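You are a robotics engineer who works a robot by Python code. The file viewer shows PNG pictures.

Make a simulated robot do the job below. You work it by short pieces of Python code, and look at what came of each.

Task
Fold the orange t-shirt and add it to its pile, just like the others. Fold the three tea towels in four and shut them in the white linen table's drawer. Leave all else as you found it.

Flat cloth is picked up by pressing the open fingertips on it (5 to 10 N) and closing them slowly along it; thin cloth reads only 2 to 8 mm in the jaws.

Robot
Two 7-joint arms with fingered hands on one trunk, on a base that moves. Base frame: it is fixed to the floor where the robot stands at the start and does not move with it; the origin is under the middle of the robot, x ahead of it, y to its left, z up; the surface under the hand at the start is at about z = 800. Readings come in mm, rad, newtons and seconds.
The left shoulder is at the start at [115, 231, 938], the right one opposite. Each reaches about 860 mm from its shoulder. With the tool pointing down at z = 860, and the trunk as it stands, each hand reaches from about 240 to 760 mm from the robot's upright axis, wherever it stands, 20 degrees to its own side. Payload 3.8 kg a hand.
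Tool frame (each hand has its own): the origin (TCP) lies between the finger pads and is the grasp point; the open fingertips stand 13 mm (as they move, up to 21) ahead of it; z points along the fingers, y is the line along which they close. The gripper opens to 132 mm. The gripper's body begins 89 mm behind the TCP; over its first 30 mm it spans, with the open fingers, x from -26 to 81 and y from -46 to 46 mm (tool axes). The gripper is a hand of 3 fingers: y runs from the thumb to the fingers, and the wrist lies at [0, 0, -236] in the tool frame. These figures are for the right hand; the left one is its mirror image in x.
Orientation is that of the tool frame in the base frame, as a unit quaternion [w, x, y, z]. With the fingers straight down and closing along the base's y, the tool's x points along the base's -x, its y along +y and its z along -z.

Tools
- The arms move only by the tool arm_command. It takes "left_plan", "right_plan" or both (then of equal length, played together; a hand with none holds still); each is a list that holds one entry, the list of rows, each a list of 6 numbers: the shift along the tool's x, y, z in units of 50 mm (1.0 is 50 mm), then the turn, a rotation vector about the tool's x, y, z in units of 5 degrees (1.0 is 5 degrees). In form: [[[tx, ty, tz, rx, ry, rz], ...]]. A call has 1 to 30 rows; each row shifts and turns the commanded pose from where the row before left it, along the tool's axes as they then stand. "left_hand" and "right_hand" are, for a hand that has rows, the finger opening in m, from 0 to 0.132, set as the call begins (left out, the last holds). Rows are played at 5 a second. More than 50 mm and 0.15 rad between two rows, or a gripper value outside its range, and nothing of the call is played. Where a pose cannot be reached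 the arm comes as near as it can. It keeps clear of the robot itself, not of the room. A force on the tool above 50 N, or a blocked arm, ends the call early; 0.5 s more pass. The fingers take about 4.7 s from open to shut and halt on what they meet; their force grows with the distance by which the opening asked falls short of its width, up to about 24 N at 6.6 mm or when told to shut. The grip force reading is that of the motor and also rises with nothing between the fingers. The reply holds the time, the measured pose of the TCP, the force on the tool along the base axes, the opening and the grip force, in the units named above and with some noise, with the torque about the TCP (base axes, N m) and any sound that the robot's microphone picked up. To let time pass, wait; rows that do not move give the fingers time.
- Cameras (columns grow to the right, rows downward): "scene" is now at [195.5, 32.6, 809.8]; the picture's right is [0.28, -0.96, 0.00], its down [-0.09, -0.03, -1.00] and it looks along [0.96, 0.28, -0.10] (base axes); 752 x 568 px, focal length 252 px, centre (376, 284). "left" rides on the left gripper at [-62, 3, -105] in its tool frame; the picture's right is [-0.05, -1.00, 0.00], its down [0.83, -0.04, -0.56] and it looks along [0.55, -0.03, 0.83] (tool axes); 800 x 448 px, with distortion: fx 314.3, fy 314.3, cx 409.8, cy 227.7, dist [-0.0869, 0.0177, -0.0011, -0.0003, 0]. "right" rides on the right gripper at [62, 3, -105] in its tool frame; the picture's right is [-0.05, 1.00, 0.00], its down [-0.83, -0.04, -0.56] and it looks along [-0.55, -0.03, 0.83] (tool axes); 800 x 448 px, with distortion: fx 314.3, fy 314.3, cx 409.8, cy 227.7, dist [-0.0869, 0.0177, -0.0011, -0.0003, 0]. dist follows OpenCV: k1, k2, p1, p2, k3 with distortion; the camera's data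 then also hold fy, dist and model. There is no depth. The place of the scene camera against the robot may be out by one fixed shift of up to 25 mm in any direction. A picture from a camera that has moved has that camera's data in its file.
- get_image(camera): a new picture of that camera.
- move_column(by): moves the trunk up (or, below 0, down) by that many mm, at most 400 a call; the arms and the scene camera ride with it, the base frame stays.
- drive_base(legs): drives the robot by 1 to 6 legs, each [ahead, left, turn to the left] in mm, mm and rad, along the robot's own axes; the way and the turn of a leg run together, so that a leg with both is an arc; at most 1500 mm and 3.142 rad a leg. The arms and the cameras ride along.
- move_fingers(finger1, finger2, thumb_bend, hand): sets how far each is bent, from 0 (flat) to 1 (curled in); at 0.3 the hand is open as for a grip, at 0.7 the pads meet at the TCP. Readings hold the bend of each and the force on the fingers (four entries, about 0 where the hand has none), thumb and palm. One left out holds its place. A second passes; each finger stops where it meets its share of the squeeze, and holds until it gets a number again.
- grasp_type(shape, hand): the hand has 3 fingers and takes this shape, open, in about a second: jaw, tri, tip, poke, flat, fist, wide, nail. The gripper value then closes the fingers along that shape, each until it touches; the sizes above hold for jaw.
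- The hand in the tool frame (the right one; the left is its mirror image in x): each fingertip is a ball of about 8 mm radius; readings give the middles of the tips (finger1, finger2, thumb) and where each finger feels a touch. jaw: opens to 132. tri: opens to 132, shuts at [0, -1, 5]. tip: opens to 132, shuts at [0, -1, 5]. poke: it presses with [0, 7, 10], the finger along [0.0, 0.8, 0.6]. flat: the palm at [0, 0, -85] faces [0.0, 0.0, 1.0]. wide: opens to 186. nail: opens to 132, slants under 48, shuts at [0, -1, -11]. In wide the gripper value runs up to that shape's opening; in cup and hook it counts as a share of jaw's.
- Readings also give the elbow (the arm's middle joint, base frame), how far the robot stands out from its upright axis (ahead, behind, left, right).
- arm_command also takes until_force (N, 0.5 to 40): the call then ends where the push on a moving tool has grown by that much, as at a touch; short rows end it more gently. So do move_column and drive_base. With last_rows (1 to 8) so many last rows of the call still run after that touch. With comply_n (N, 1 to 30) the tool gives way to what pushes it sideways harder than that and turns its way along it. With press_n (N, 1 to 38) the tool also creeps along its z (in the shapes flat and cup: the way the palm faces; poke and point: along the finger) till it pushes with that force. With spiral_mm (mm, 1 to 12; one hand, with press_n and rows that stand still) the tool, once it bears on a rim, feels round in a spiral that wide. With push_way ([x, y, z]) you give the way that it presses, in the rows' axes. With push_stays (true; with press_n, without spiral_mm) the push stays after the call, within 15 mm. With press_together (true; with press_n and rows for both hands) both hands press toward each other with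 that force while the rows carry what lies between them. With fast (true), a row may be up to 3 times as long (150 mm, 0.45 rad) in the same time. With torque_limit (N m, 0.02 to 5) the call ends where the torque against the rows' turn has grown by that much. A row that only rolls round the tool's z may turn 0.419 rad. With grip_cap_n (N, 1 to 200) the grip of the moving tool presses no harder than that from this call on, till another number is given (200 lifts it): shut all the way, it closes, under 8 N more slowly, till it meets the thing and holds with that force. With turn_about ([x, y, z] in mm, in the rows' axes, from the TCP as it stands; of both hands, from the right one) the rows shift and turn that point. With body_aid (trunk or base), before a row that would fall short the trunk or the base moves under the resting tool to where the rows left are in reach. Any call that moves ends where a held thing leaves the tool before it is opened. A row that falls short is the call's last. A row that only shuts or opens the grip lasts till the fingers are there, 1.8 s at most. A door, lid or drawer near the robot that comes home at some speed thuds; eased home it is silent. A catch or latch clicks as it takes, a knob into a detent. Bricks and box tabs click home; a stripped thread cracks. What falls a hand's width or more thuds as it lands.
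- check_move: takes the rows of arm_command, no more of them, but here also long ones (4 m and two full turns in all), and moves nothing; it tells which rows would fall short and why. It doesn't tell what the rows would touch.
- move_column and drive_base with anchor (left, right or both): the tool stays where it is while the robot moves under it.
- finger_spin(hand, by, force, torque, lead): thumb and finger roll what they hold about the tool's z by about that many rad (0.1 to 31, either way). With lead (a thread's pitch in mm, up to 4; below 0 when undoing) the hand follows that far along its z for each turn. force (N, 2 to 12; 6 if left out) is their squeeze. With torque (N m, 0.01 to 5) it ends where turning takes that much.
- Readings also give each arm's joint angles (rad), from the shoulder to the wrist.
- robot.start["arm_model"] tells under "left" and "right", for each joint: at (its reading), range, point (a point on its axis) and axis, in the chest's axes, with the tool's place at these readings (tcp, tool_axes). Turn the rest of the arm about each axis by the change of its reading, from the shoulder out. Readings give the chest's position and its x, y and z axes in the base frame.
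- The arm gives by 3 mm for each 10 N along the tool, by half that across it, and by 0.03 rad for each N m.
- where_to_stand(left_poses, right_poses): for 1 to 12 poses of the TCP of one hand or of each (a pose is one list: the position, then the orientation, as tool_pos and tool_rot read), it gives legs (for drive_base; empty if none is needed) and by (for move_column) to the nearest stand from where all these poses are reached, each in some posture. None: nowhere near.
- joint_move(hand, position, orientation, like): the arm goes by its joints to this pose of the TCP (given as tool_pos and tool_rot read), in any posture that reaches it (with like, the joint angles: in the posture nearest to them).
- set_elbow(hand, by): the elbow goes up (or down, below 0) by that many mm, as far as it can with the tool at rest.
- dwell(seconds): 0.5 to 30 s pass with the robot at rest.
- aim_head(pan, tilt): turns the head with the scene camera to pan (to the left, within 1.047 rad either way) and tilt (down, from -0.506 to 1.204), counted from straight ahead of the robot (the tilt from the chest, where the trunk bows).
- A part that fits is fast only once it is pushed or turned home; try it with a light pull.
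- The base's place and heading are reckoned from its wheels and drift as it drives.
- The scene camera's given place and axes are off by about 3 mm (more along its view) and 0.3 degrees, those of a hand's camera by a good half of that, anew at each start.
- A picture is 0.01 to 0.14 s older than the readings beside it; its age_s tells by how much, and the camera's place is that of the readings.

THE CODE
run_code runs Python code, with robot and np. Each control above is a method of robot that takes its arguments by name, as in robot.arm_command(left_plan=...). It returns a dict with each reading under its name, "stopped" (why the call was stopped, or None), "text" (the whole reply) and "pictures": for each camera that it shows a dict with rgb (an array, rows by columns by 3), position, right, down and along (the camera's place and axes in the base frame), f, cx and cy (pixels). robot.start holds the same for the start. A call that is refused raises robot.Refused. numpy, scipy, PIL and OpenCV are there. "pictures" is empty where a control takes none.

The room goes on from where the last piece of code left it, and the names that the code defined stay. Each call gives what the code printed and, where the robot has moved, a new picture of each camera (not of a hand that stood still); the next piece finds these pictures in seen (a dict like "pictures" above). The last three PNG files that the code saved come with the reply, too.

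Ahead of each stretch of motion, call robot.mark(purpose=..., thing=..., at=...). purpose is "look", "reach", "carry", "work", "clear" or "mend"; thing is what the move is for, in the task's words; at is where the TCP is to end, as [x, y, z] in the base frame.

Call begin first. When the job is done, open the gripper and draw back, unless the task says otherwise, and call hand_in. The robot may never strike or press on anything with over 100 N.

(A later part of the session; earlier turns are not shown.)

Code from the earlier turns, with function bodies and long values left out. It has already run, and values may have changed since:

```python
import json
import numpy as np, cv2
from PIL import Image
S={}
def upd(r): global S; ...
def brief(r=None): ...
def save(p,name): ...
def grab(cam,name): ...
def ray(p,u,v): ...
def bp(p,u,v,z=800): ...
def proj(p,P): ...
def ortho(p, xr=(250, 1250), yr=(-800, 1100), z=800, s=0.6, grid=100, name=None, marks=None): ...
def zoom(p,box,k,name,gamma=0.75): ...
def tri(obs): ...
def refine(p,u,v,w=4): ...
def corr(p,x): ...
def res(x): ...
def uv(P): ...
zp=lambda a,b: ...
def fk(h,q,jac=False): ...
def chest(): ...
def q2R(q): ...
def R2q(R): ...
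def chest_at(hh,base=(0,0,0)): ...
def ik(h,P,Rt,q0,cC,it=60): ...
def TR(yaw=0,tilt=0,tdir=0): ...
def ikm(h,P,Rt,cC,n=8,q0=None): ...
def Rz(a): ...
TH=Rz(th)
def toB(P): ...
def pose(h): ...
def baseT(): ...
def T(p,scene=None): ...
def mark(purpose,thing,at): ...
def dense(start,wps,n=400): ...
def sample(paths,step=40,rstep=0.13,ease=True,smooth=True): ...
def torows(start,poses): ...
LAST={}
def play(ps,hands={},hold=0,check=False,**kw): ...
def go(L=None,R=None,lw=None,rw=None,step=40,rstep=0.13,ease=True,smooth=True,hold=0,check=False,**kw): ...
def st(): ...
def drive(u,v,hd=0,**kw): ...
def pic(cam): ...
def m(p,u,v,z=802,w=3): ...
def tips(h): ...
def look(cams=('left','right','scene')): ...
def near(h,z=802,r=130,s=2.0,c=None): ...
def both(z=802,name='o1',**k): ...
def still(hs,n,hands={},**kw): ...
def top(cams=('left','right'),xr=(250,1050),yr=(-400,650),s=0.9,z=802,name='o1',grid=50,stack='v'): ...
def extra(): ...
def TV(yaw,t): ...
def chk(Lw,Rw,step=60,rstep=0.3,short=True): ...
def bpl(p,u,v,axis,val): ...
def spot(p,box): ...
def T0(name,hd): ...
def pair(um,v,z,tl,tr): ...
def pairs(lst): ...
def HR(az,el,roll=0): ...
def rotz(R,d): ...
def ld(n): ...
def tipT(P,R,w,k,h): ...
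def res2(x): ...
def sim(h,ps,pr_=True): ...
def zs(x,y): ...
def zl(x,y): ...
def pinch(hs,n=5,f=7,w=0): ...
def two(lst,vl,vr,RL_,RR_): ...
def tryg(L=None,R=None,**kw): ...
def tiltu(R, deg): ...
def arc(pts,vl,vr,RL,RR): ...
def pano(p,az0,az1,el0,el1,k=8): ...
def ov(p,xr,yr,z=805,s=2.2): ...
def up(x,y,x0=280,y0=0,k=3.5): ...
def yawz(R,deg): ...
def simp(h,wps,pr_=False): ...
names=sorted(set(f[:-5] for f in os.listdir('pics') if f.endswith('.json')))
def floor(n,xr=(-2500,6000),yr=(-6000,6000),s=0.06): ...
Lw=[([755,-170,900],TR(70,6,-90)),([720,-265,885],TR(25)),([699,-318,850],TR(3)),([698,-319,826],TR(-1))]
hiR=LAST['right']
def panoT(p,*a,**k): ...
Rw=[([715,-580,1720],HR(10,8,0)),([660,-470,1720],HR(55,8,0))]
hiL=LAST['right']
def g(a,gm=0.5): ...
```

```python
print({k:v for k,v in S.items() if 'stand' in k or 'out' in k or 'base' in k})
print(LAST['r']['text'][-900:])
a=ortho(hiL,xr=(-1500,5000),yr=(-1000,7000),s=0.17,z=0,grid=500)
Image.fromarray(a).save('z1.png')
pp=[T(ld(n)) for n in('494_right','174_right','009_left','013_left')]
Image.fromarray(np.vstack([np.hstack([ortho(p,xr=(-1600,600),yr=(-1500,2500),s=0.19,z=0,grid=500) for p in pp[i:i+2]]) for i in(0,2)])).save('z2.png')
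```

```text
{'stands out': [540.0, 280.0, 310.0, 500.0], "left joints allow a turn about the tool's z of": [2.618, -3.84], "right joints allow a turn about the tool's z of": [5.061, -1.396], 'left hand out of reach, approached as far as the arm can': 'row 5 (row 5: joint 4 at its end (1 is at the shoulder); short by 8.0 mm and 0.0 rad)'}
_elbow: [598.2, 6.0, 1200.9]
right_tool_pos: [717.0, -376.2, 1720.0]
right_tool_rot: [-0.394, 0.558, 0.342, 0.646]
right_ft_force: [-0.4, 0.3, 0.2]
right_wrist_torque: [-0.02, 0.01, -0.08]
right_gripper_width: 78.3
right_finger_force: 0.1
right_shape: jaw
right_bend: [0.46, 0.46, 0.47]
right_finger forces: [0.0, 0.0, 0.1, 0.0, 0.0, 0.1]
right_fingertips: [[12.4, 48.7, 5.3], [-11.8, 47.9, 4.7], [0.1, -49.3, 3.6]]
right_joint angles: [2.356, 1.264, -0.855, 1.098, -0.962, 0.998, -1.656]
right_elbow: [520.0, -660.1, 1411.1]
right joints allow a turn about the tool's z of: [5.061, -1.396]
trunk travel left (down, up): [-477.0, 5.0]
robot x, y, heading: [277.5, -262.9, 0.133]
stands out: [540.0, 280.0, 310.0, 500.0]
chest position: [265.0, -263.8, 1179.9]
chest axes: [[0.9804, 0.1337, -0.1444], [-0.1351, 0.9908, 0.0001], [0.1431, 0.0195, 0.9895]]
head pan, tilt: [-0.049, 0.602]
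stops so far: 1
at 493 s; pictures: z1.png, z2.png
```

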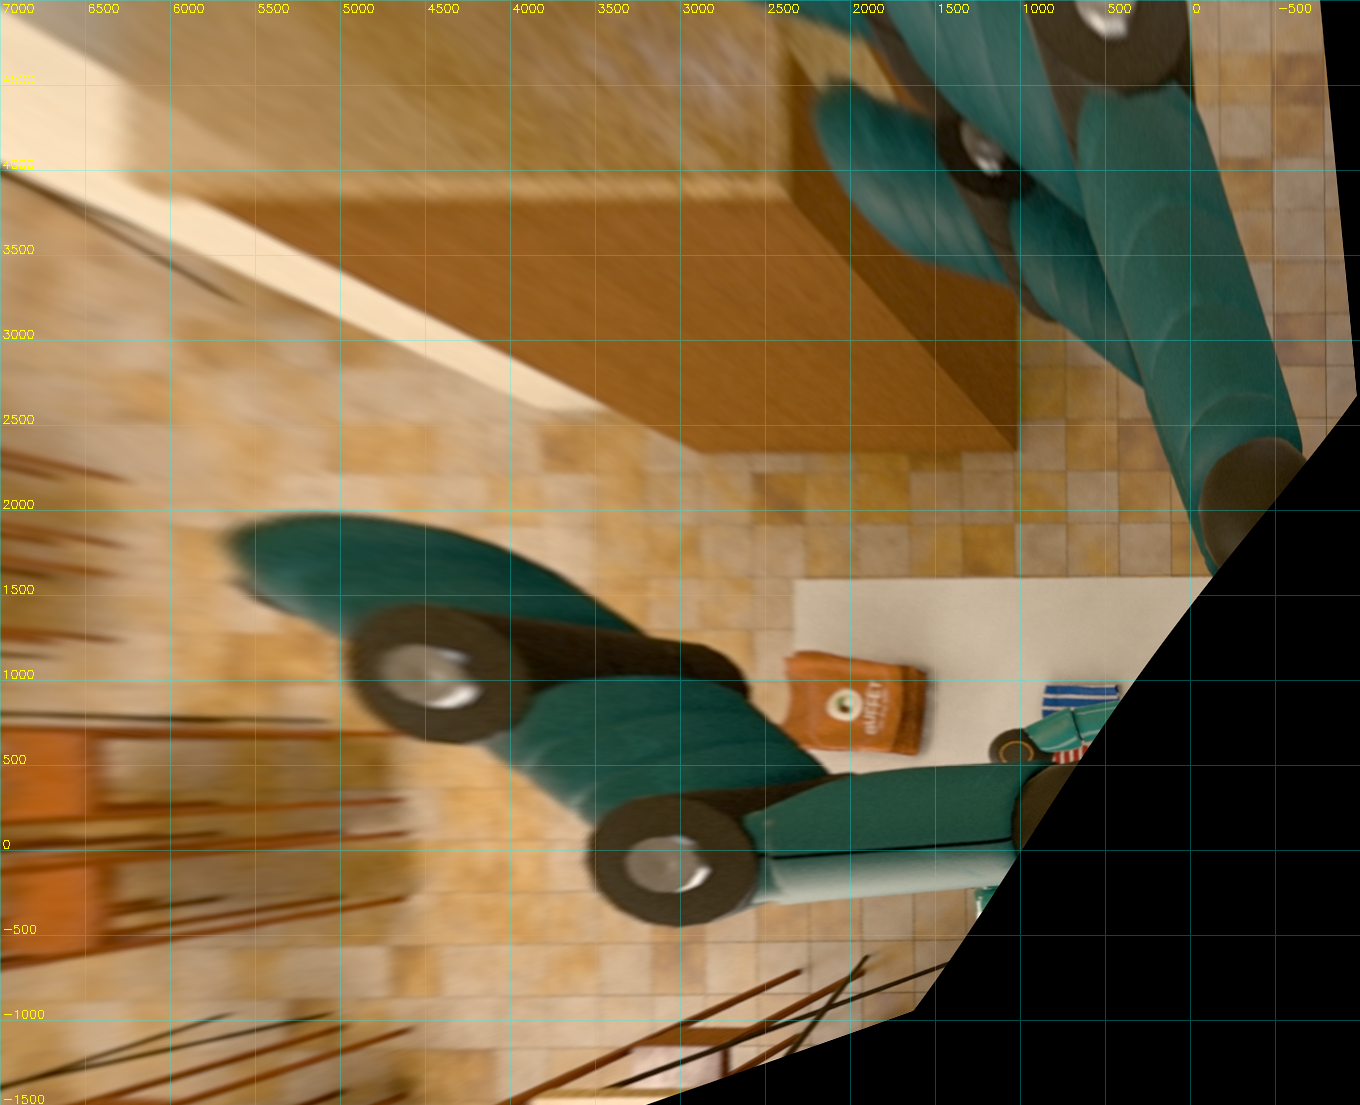

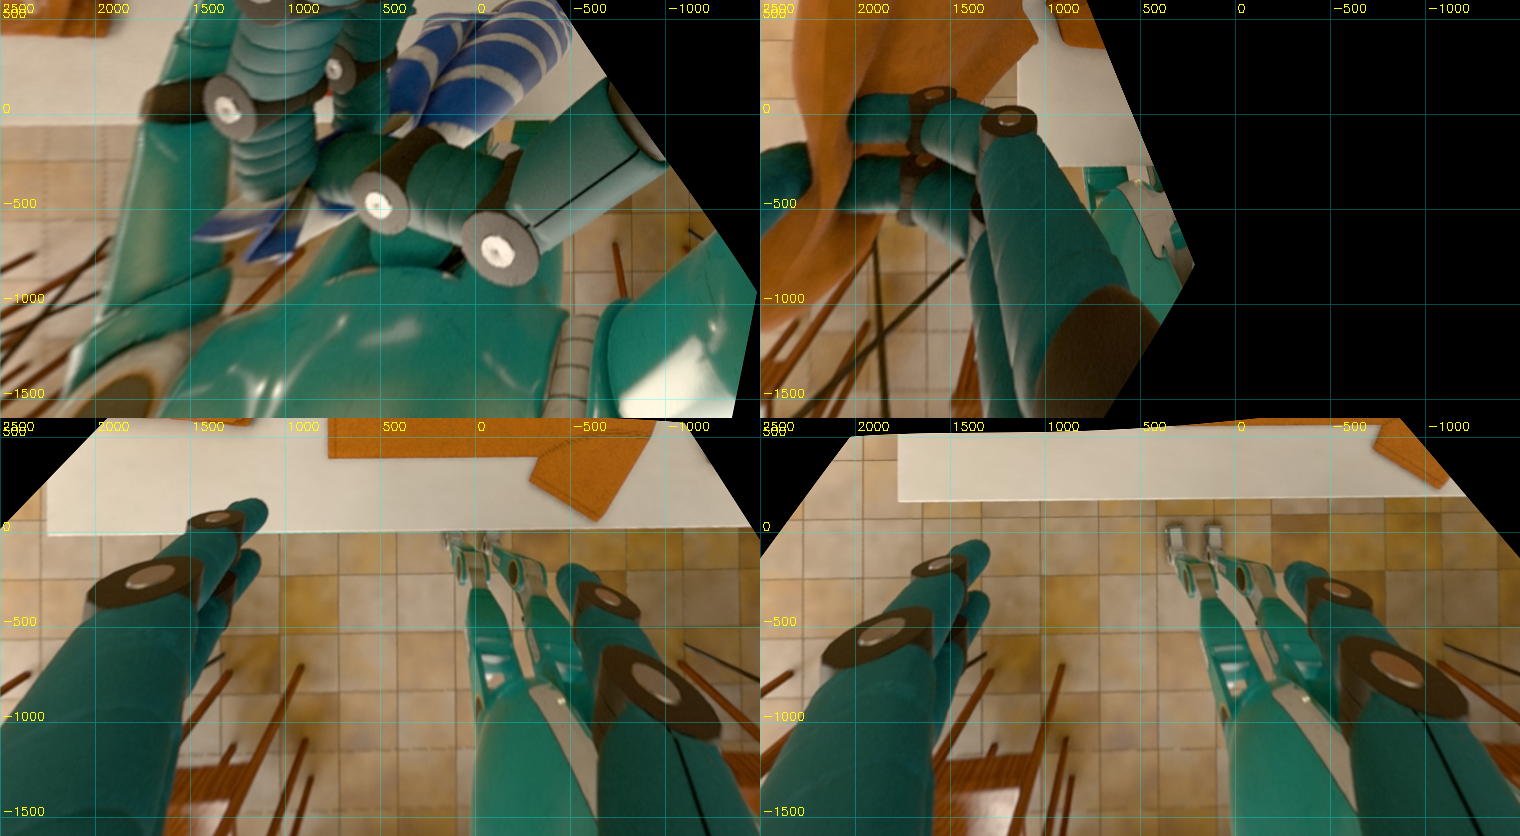

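```python
mark('work','green tea towel',[697,-319,1045])
pinch(['left'],n=10,f=7); extra()
ft=np.array(S['left_fingertips']); gap=ft[:2,1].mean()-ft[2,1]; print('gap',gap)
Lw=[([697,-319,850],TR(-1)),([697,-315,950],TR(-1)),([695,-300,1060],TR(0)),([680,-220,1150],TR(0))]
Rw=[([690,-560,1690],HR(15,5,0)),([660,-700,1620],HR(-30,2,0)),([560,-820,1530],HR(-75,0,0)),([400,-870,1450],HR(-118,0,0))]
go(L=Lw,R=Rw,step=40,rstep=0.14,check=True); simp('right',Rw)
look(['left','scene'])
```

```text
pressed [(np.float64(813.6), 6.1)]
t 500.1 base [ 2.39591e+02 -2.97857e+02 -2.00000e-03] h 259.0 stopped None sound None
  left [ 697.3 -319.5  813.7] yaw -1 z [-0. -0. -1.] F [0.1 0.1 7. ] w 0.0 gf 23.9 q [ 1.73  0.38 -1.81  1.35 -1.4   1.06 -0.32] elb z 1192.0
  right [ 659.7 -469.4 1719.9] yaw -125 z [0.57 0.81 0.14] F [-0.4  0.3  0.4] w 78.3 gf 0.0 q [ 2.36  1.26 -0.86  1.1  -0.96  1.   -1.66] elb z 1411.1
[[-11.6, 10.7, 5.8], [11.9, 11.6, 4.4], [0.3, -4.3, 3.8]]
   >> stops so far: 1
gap 15.45
23 rows; right hand would fall short: row 16, 17, 18, 19, 20, 21, 22, 23 (row 16: joint 1, 6 at its end (1 is at the shoulder); short by 8.0 mm and 0.035 rad; another posture of the arm reaches the last pose; with body_aid the robot looks for a place from which the rows are in reach)
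left fingertips at the last pose, as now bent (base frame): [[713.0, -114.0, 1142.0], [690.0, -117.0, 1142.0], [704.0, -131.0, 1143.0]]
right fingertips at the last pose, as now bent (base frame): [[466.0, -795.0, 1461.0], [466.0, -795.0, 1437.0], [557.0, -828.0, 1449.0]]
  maxerr 90.3 qmin [ 0.7   1.28 -1.98  1.13 -2.83  0.96 -1.61] qmax [ 2.94  2.54 -0.18  2.2  -1.02  1.98 -0.07] end [ 0.86  2.54 -0.38  2.04 -2.24  1.98 -0.08]
at 500 s; pictures: scene, left
```

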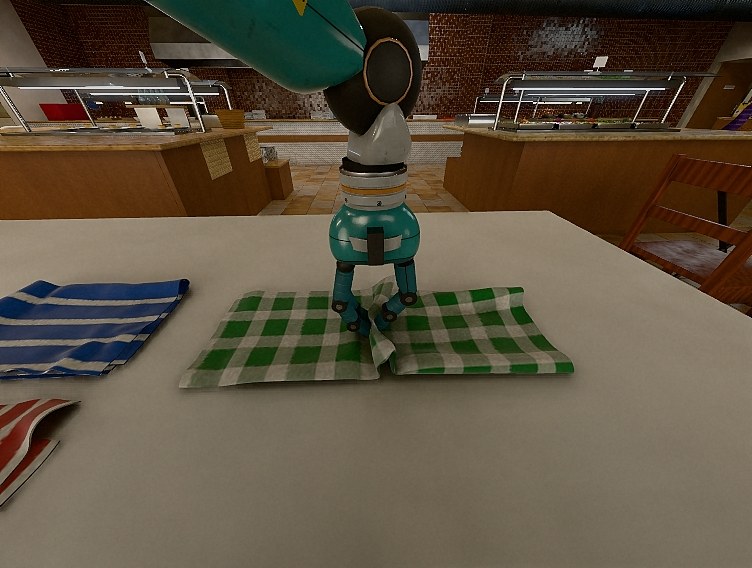

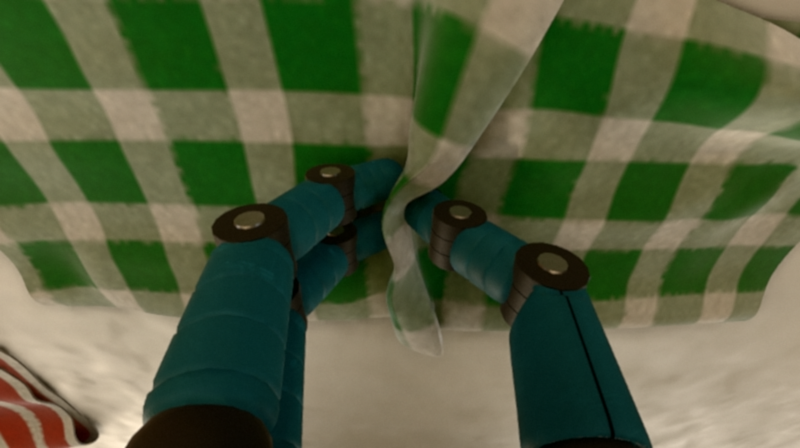

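```python
Lw=[([697,-319,850],TR(-1)),([697,-315,950],TR(-1)),([690,-270,1070],TR(0)),([640,-110,1150],TR(0))]
Rw=[([680,-500,1660],HR(40,-2,0)),([700,-540,1520],HR(10,-22,0)),([690,-550,1330],HR(-25,-48,0)),([630,-520,1110],HR(-55,-75,0))]
mark('carry','green tea towel',[640,-110,1150])
r=tryg(L=Lw,R=Rw,step=44,rstep=0.14,hold=1); st(); extra(); print(S['stands out'])
look()
```

```text
19 rows; every row is in reach
left fingertips at the last pose, as now bent (base frame): [[659.0, -11.0, 1142.0], [635.0, -14.0, 1142.0], [649.0, -28.0, 1143.0]]
right fingertips at the last pose, as now bent (base frame): [[667.0, -471.0, 1108.0], [651.0, -454.0, 1102.0], [730.0, -397.0, 1106.0]]
t 504.5 base [ 2.39591e+02 -2.97857e+02 -2.00000e-03] h 259.0 stopped None sound None
  left [ 639.4 -110.7 1147.2] yaw -0 z [-0.  0. -1.] F [-0.3  0.5  0.2] w 0.0 gf 24.1 q [ 2.15  1.24 -1.54  1.87 -1.04  1.6  -0.52] elb z 1361.0
  right [ 629.3 -519.3 1109.3] yaw 125 z [ 0.15 -0.21 -0.97] F [0.4 0.1 0.1] w 78.3 gf 0.1 q [ 2.14  1.28 -1.58  2.11 -1.29  1.61  0.61] elb z 1356.0
   >> stops so far: 1
[490.0, 280.0, 500.0, 510.0]
at 505 s; pictures: scene, right, left
```

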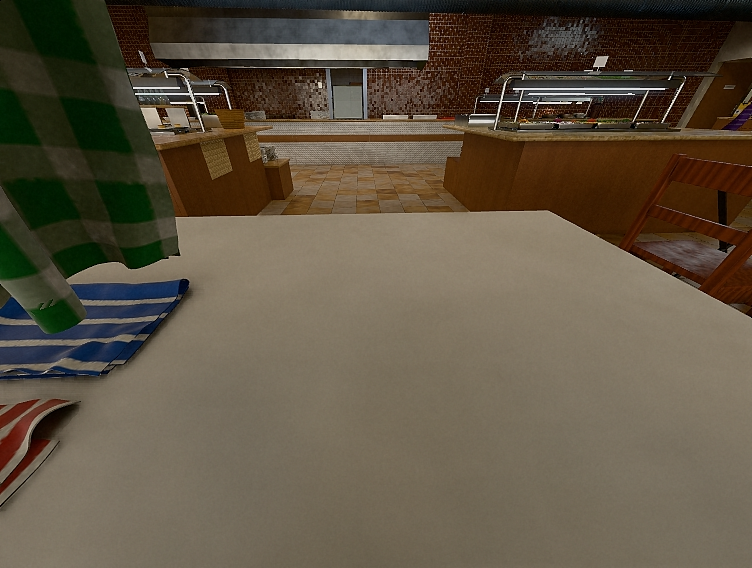

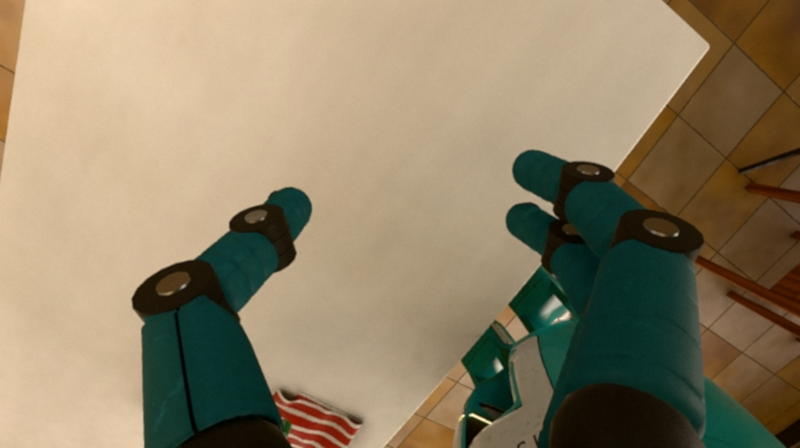

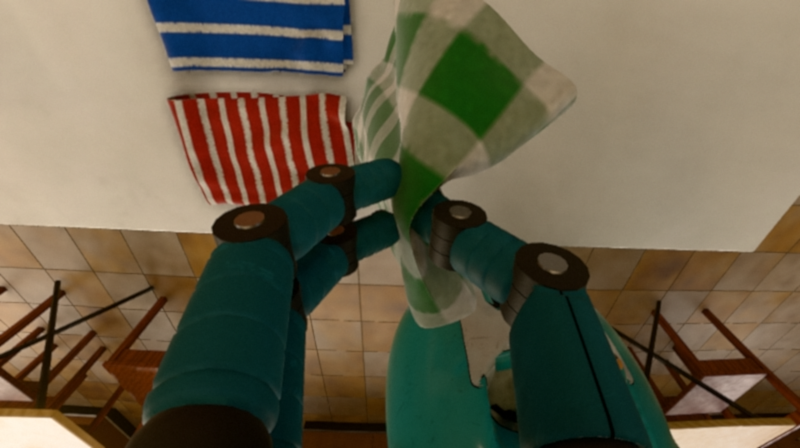

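```python
def legs_to(wps):
    b=baseT().copy(); L=[]
    for u,v,hd in wps:
        hd=np.radians(hd); d=Rz(-b[2])[:2,:2]@(np.array([u,v])-b[:2]); a=(hd-b[2]+np.pi)%(2*np.pi)-np.pi
        if abs(a)>1e-4:
            A=np.array([[np.sin(a),-(1-np.cos(a))],[1-np.cos(a),np.sin(a)]])/a; d=np.linalg.solve(A,d)
        L.append([float(d[0]),float(d[1]),float(a)]); b=np.array([u,v,hd])
    return L
def route(wps,**kw):
    L=legs_to(wps); print(np.round(L,2).tolist())
    r=robot.drive_base(legs=L,**kw); upd(r); LAST['r']=r
    for k,p in r['pictures'].items(): LAST[k]=T(p)
    print('base',baseT().round(2),np.degrees(baseT()[2]).round(1),r['stopped']); return r
r=robot.aim_head(pan=0,tilt=0.25); upd(r)
mark('carry','green tea towel',[600,2900,1150])
route([(20,-298,15),(-110,50,90),(-110,1350,90),(380,2600,50)]); extra()
look(['scene'])
Image.fromarray(g(LAST['scene']['rgb'],0.75)).resize((1504,1136),Image.BICUBIC).save('s1.png')
```

```text
[[-218.39, 28.38, 0.26], [211.74, 338.65, 1.31], [1300.0, 0.0, 0.0], [1369.86, -33.6, -0.7]]
base [3.4196e+02 2.6075e+03 8.7000e-01] 50.0 None
   >> stops so far: 1
   >> cut short: leg 2, 4
at 527 s; pictures: scene, right, left, s1.png
```

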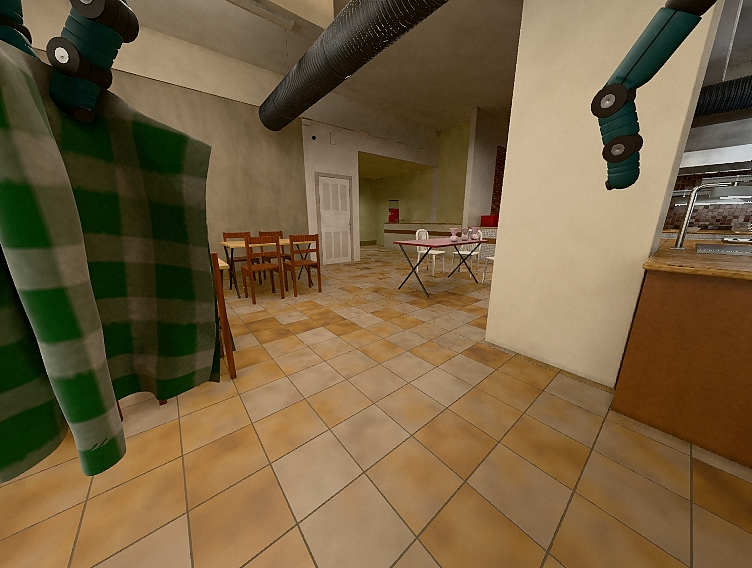

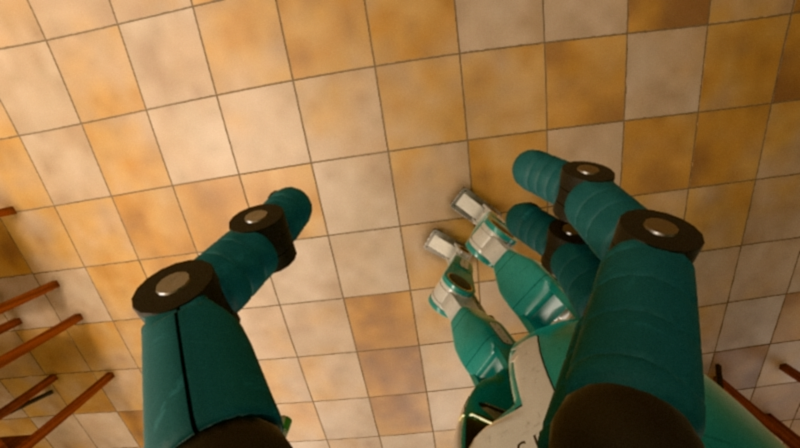

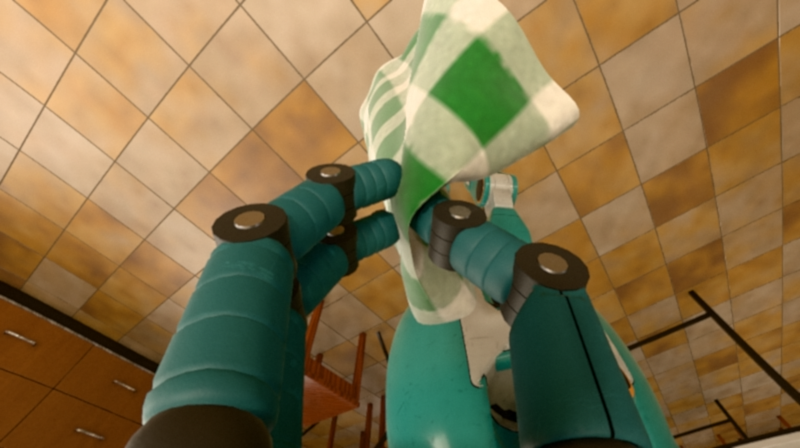

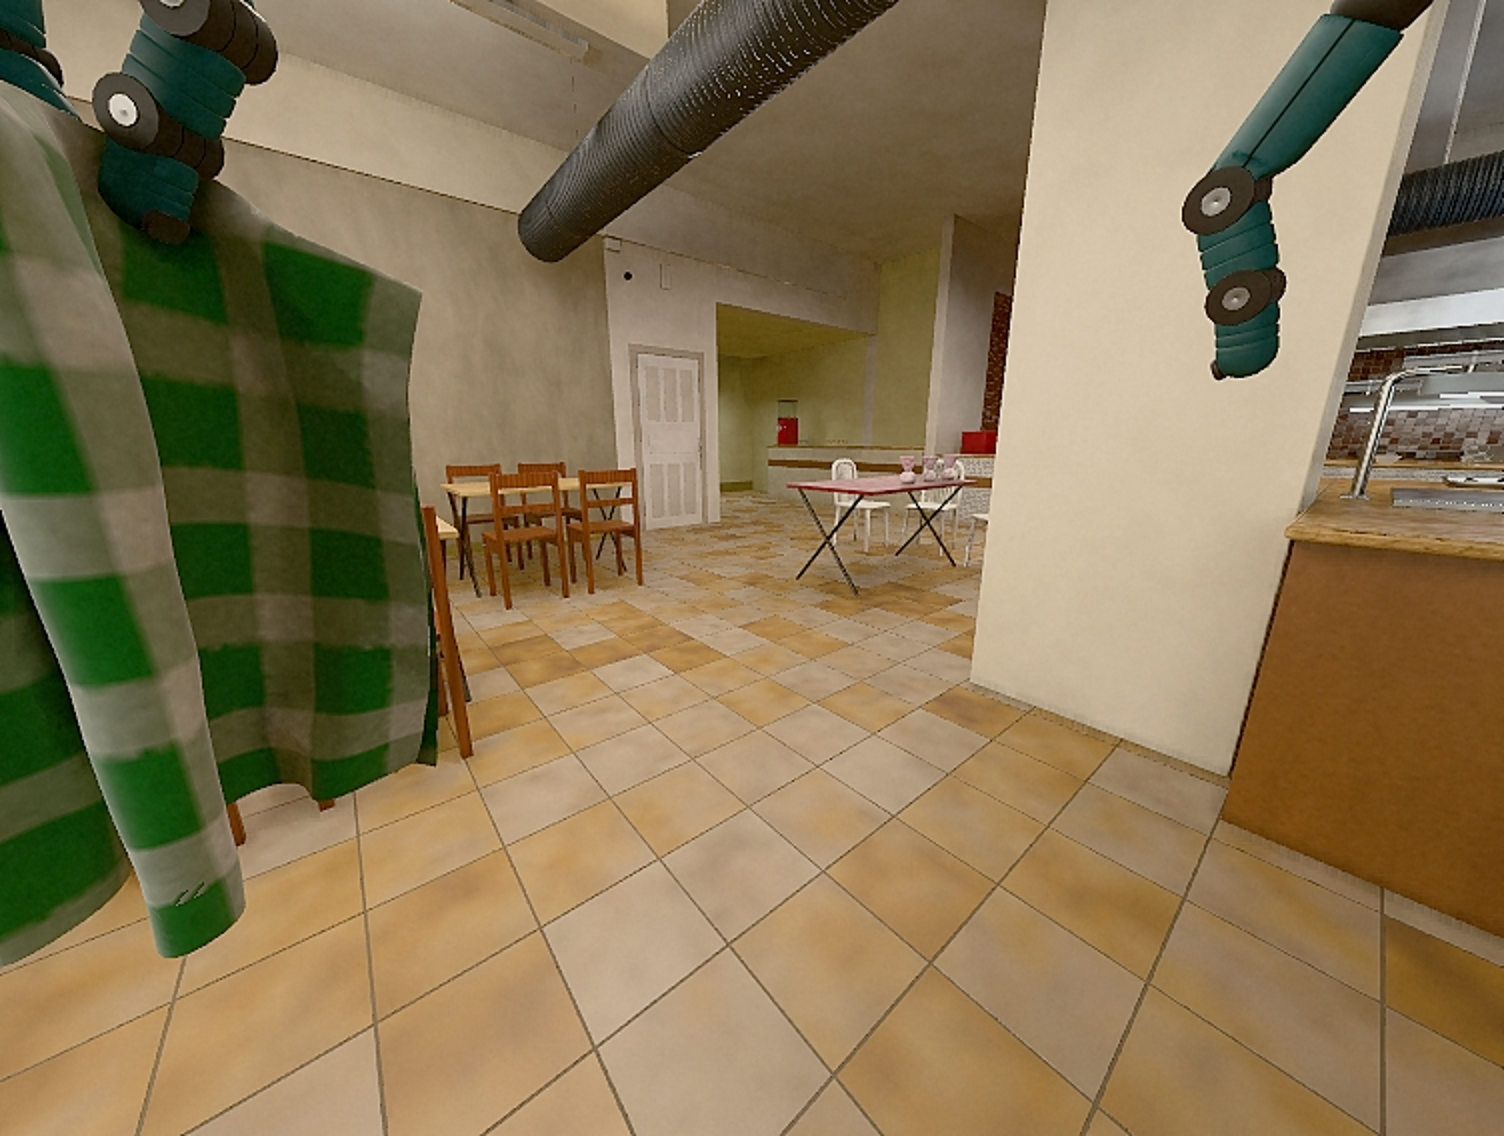

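```python
print(LAST['r']['text'][:600])
look(['left','right'])
Image.fromarray(panoT(LAST['left'],-60,-120,-45,-10,24)).save('z1.png')
Image.fromarray(panoT(LAST['scene'],55,20,-14,3,42)).save('z2.png')
print(LAST['left']['position'],LAST['scene']['position'],S['left_fingertips'])
```

```text
time_s: 527.0
left_tool_pos: [45.1, 3066.4, 1147.7]
left_tool_rot: [-0.001, -0.482, 0.876, 0.0]
left_ft_force: [-0.8, -0.1, 0.1]
left_wrist_torque: [0.03, -0.13, 0.0]
left_gripper_width: 0.0
left_finger_force: 23.9
left_shape: jaw
left_bend: [0.68, 0.68, 0.7]
left_finger forces: [0.0, 0.0, 0.0, 0.0, 0.1, 0.0]
left_fingertips: [[-11.6, 10.7, 5.8], [11.9, 11.6, 4.4], [0.3, -4.3, 3.8]]
left_joint angles: [2.15, 1.243, -1.543, 1.873, -1.045, 1.599, -0.517]
left_elbow: [-252.0, 3056.1, 1361.1]
right_tool_pos: [384.2, 2839.7, 1110.2]
right_tool_rot: [-0.002, 0.991, 0.022, 0.13]
right_ft_force: [-0.3
[ 495.60341919 3082.64454339 1251.7       ] [ 496.40219439 2777.64612896 1076.73386179] [[-11.6, 10.7, 5.8], [11.9, 11.6, 4.4], [0.3, -4.3, 3.8]]
at 528 s; pictures: z1.png, z2.png
```

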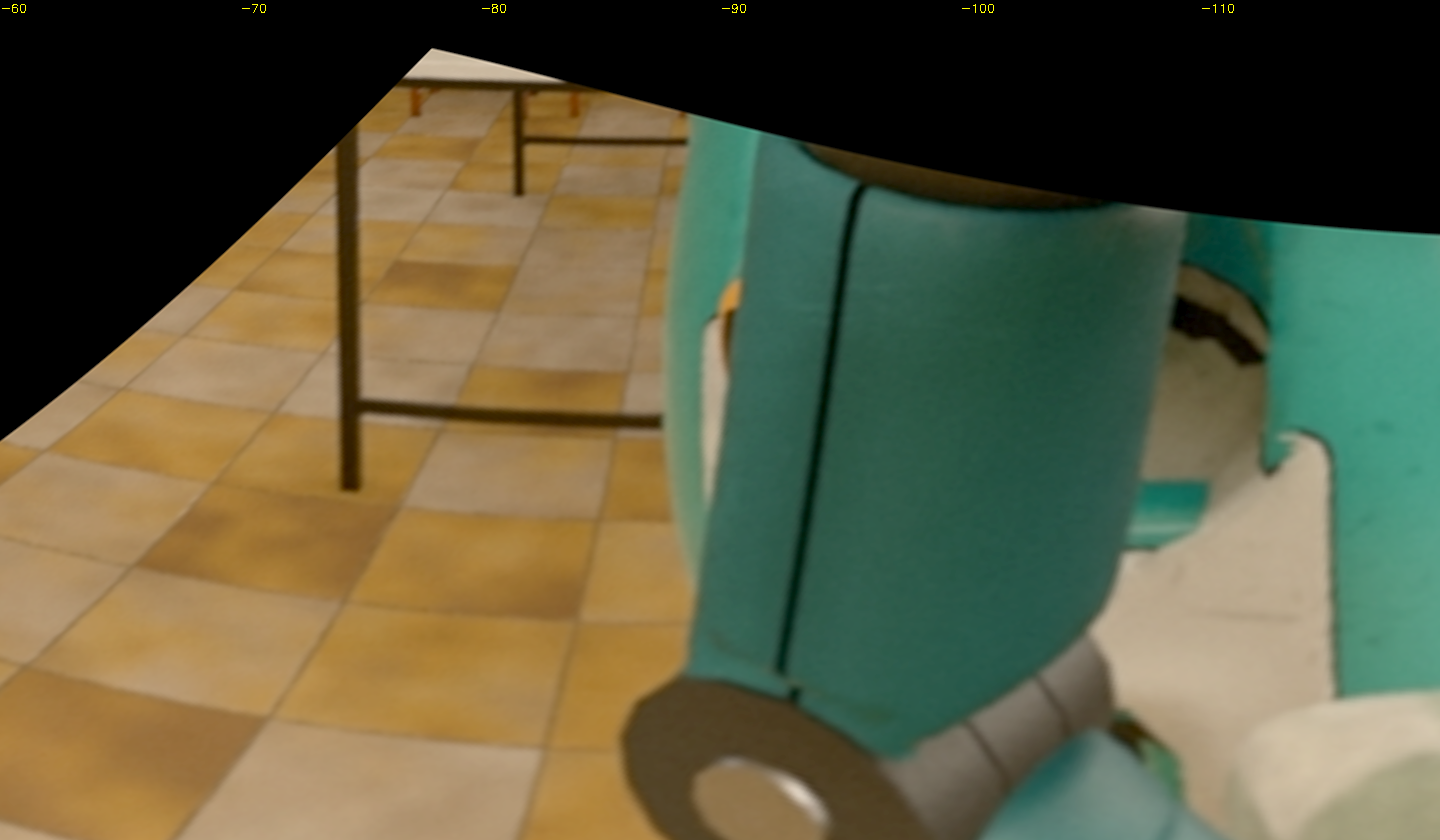

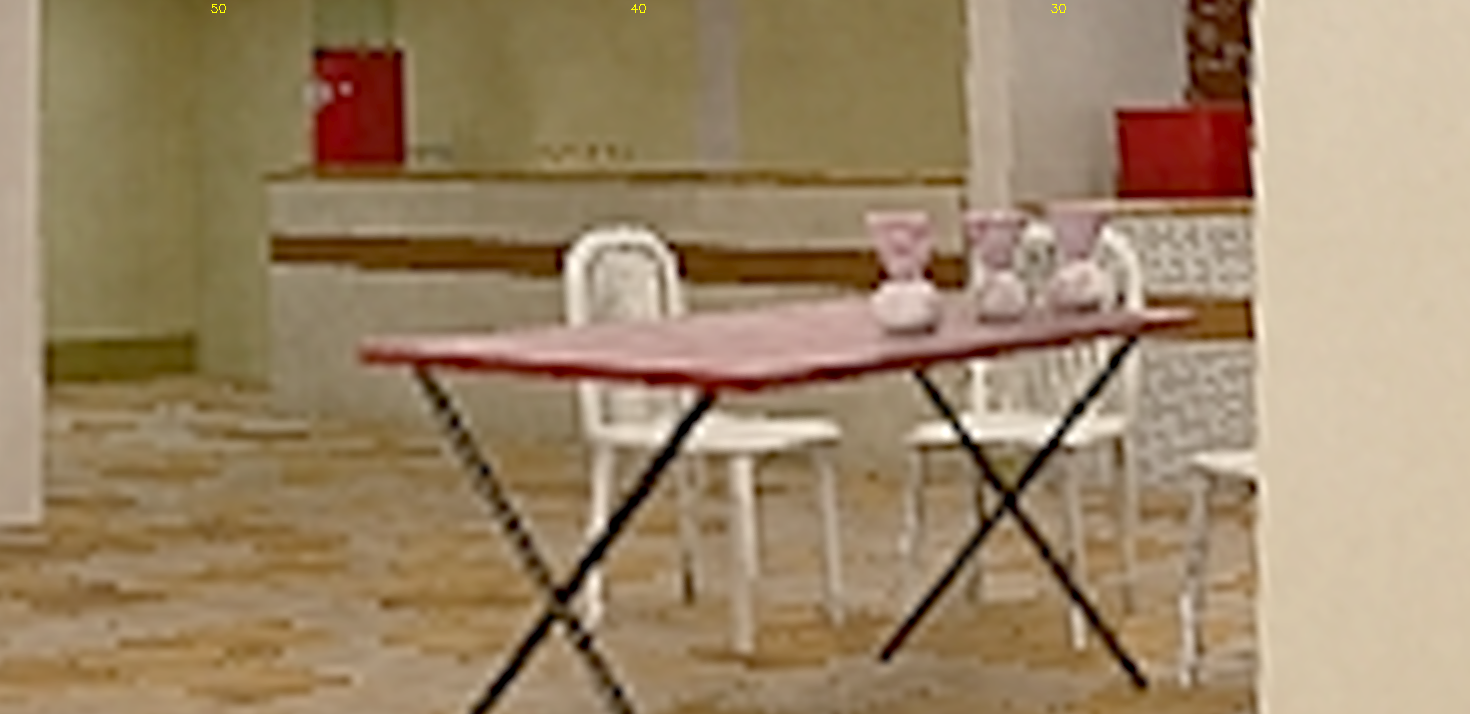

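```python
mark('look','white linen table',[900,2100,800])
route([(760,2560,-80)]); extra()
r=robot.move_column(by=-380); upd(r); LAST['r']=r; st(); extra()
look(['scene'])
Image.fromarray(g(LAST['scene']['rgb'],0.7)).resize((1504,1136),Image.BICUBIC).save('s1.png')
print(LAST['scene']['position'])
```

```text
[[520.89, 77.92, -2.27]]
base [ 7.62420e+02  2.56321e+03 -1.42000e+00] -81.5 None
   >> stops so far: 1
   >> cut short: leg 1
t 540.2 base [ 7.625060e+02  2.563095e+03 -1.422000e+00] h -121.0 stopped None sound None
  left [1005.3 2198.3  767.3] yaw -81 z [ 0.  0. -1.] F [0.6 0.5 0.1] w 0.0 gf 24.2 q [ 2.31  1.34 -0.68  2.24 -0.95  2.01  0.05] elb z 862.1
  right [ 600.6 2148.1  729.8] yaw 43 z [-0.19 -0.17 -0.97] F [-0.  -0.3 -0.5] w 78.3 gf 0.0 q [ 2.41  1.41 -0.87  2.46 -1.06  2.01  1.06] elb z 878.9
   >> stops so far: 1
[ 785.49154763 2358.26722099  640.63386179]
at 540 s; pictures: scene, right, left, s1.png
```

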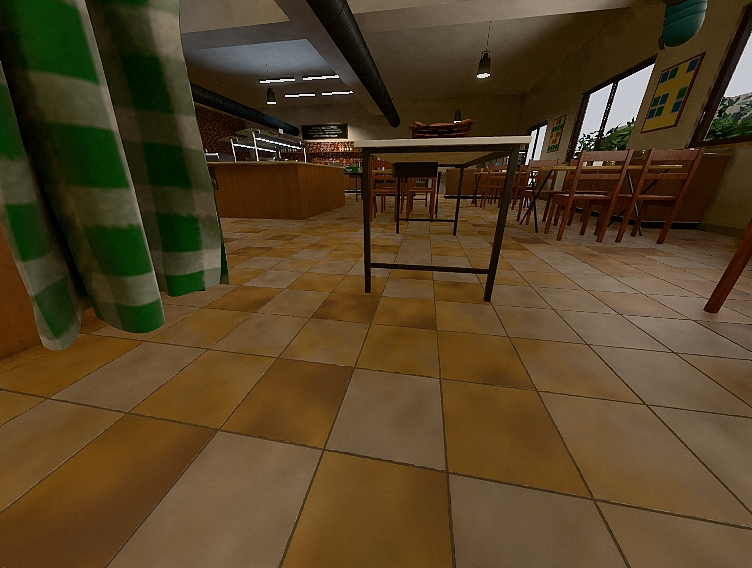

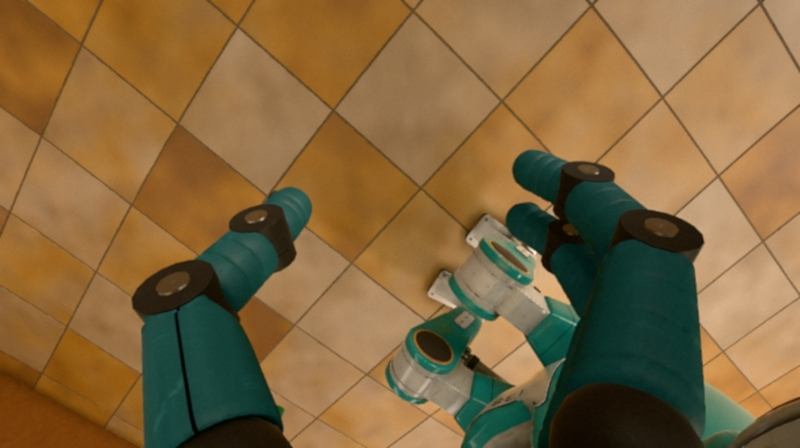

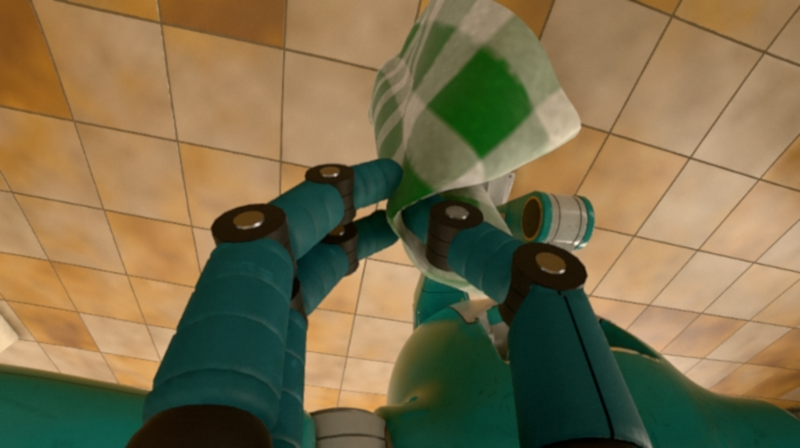

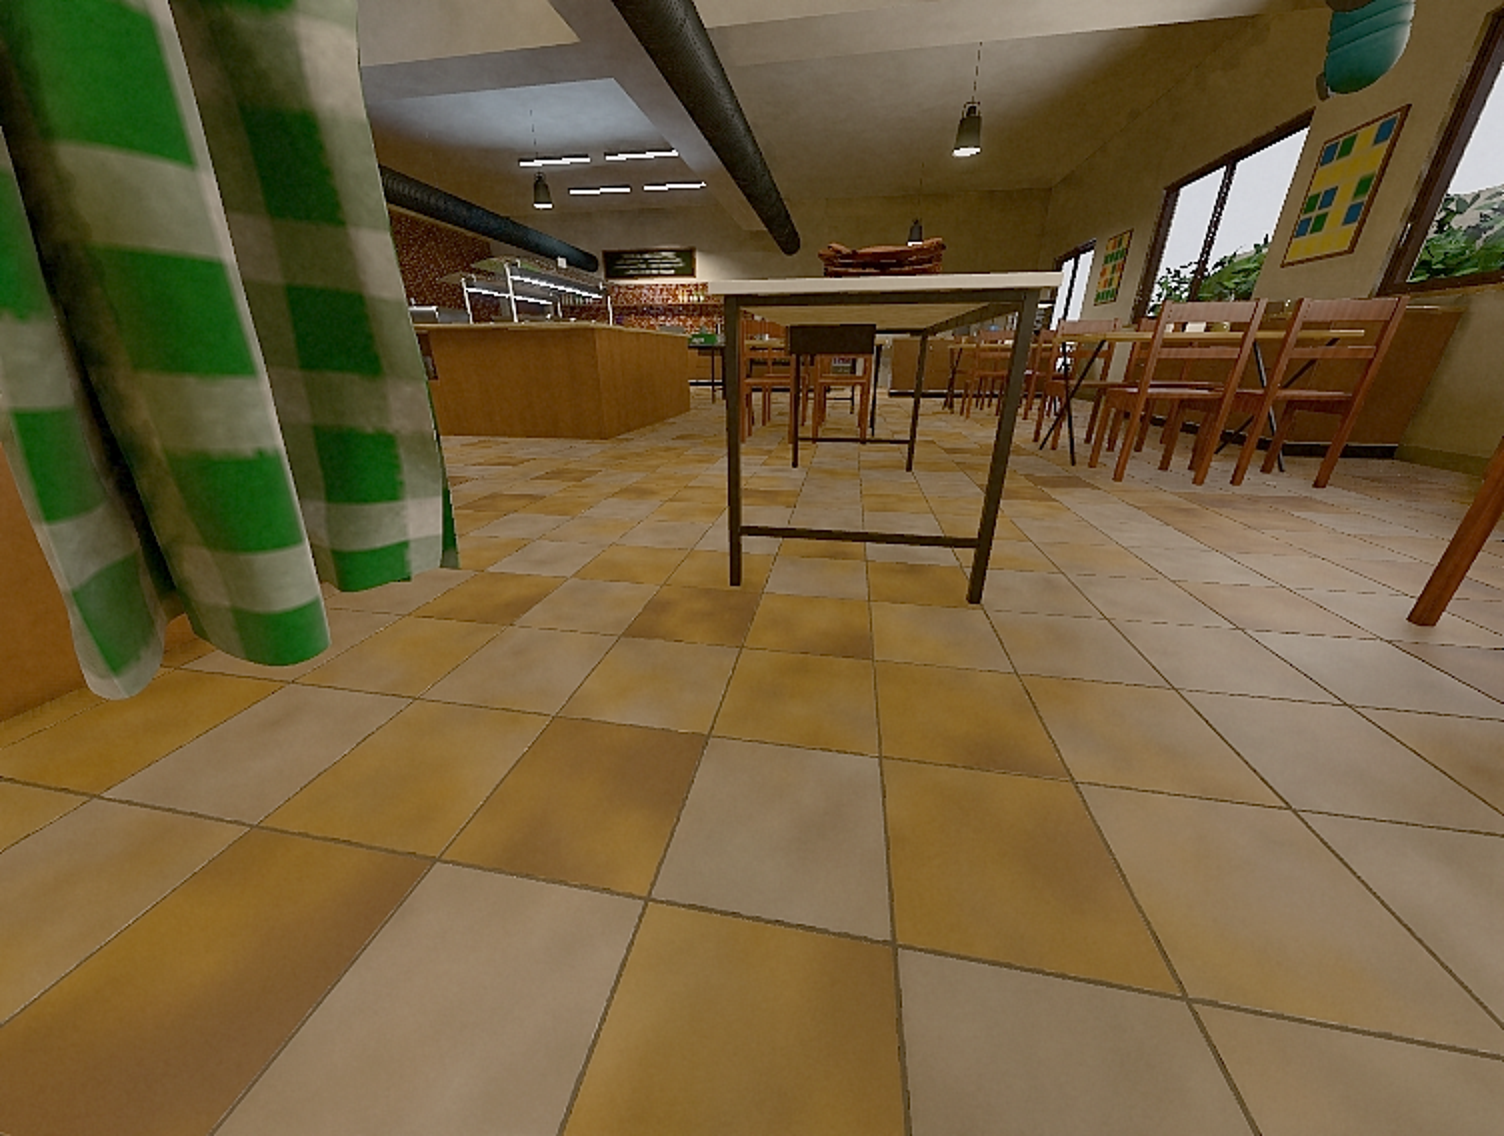

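```python
ps=LAST['scene']
zoom(ps,(345,105,545,245),7,'z1',gamma=0.55);
for nm,px in(('farL',(368,292.5)),('nearL',(487,301.5)),('farR',(397.5,233.5)),('nearR',(455,235.5))): print(nm,bp(ps,*px,0).round(0))
for v in(-200,-300,-400): print(v,[bpl(ps,*px,1,v).tolist() for px in((395,163),(437,162),(395,177),(437,177))])
```

```text
farL [1040. 1031.    0.]
nearL [ 370. 1040.    0.]
farR [ 993. -636.    0.]
nearR [ 330. -637.    0.]
-200 [[1009.0, -200.0, 740.0], [633.0, -200.0, 747.0], [1005.0, -200.0, 622.0], [621.0, -200.0, 623.0]]
-300 [[1018.0, -300.0, 744.0], [627.0, -300.0, 751.0], [1014.0, -300.0, 621.0], [615.0, -300.0, 623.0]]
-400 [[1027.0, -400.0, 748.0], [621.0, -400.0, 755.0], [1023.0, -400.0, 620.0], [608.0, -400.0, 622.0]]
at 540 s; pictures: z1.png
```

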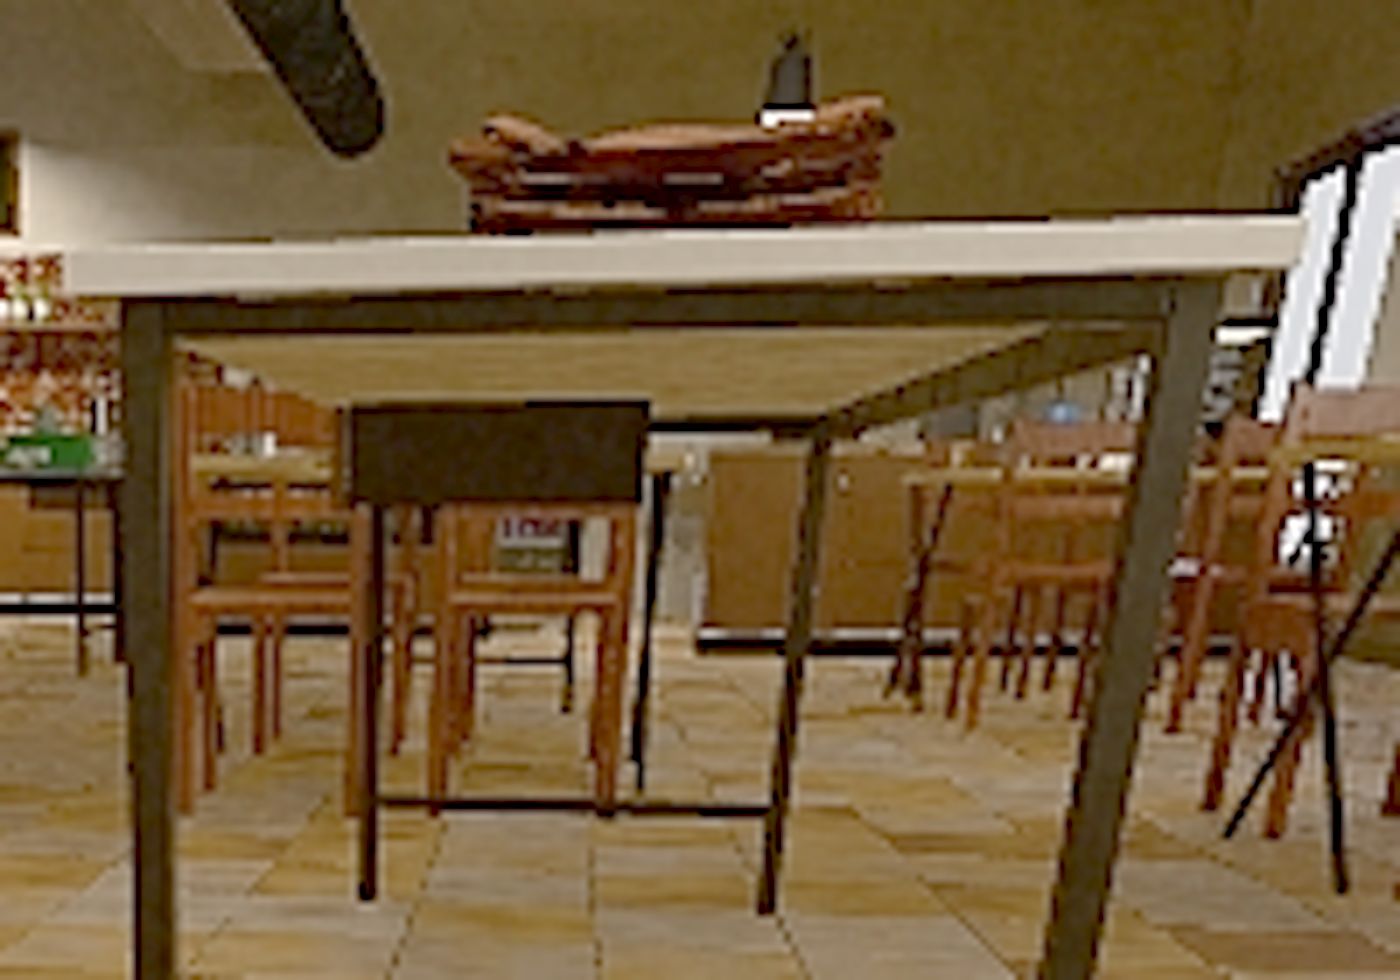

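```python
mark('carry','green tea towel',[1280,-600,1080])
r=robot.move_column(by=310); upd(r); LAST['r']=r; st(); extra()
route([(1500,1500,-72),(1680,150,-95),(1690,-360,-181)]); extra()
r=robot.aim_head(pan=0,tilt=0.55); upd(r); st()
look(['scene'])
Image.fromarray(g(LAST['scene']['rgb'],0.7)).resize((1504,1136),Image.BICUBIC).save('s1.png')
print(LAST['scene']['position'])
```

```text
t 544.8 base [ 7.624920e+02  2.562996e+03 -1.422000e+00] h 189.0 stopped None sound None
  left [1006.  2197.9 1076.1] yaw -81 z [ 0.  0. -1.] F [0.7 0.6 0.2] w 0.0 gf 24.1 q [ 1.86  1.2  -0.73  2.02 -1.17  2.01 -0.2 ] elb z 1177.0
  right [ 600.7 2147.3 1038.3] yaw 43 z [-0.19 -0.18 -0.97] F [ 0.1 -0.2  0. ] w 78.3 gf 0.0 q [ 1.88  1.28 -0.87  2.25 -1.32  2.    0.82] elb z 1184.1
   >> stops so far: 1
[[1205.21, 474.51, 0.17], [1370.88, 26.19, -0.4], [367.35, 424.43, -1.5]]
base [1636.18 -376.74   -3.2 ] -183.4 None
   >> stops so far: 1
   >> cut short: leg 3
t 563.0 base [1635.956 -376.913   -3.201] h 189.0 stopped None sound None
  left [1225.9 -539.  1077.3] yaw 177 z [ 0. -0. -1.] F [ 0.6 -0.7  0.2] w 0.0 gf 24.2 q [ 1.87  1.2  -0.73  2.02 -1.16  2.01 -0.2 ] elb z 1176.9
  right [1260.2 -132.6 1039.4] yaw -58 z [-0.13  0.22 -0.97] F [-0.5 -0.4  0. ] w 78.3 gf 0.0 q [ 1.88  1.28 -0.86  2.25 -1.31  2.01  0.82] elb z 1184.9
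[1422.53046657 -356.62452973  946.13386179]
at 563 s; pictures: scene, right, left, s1.png
```

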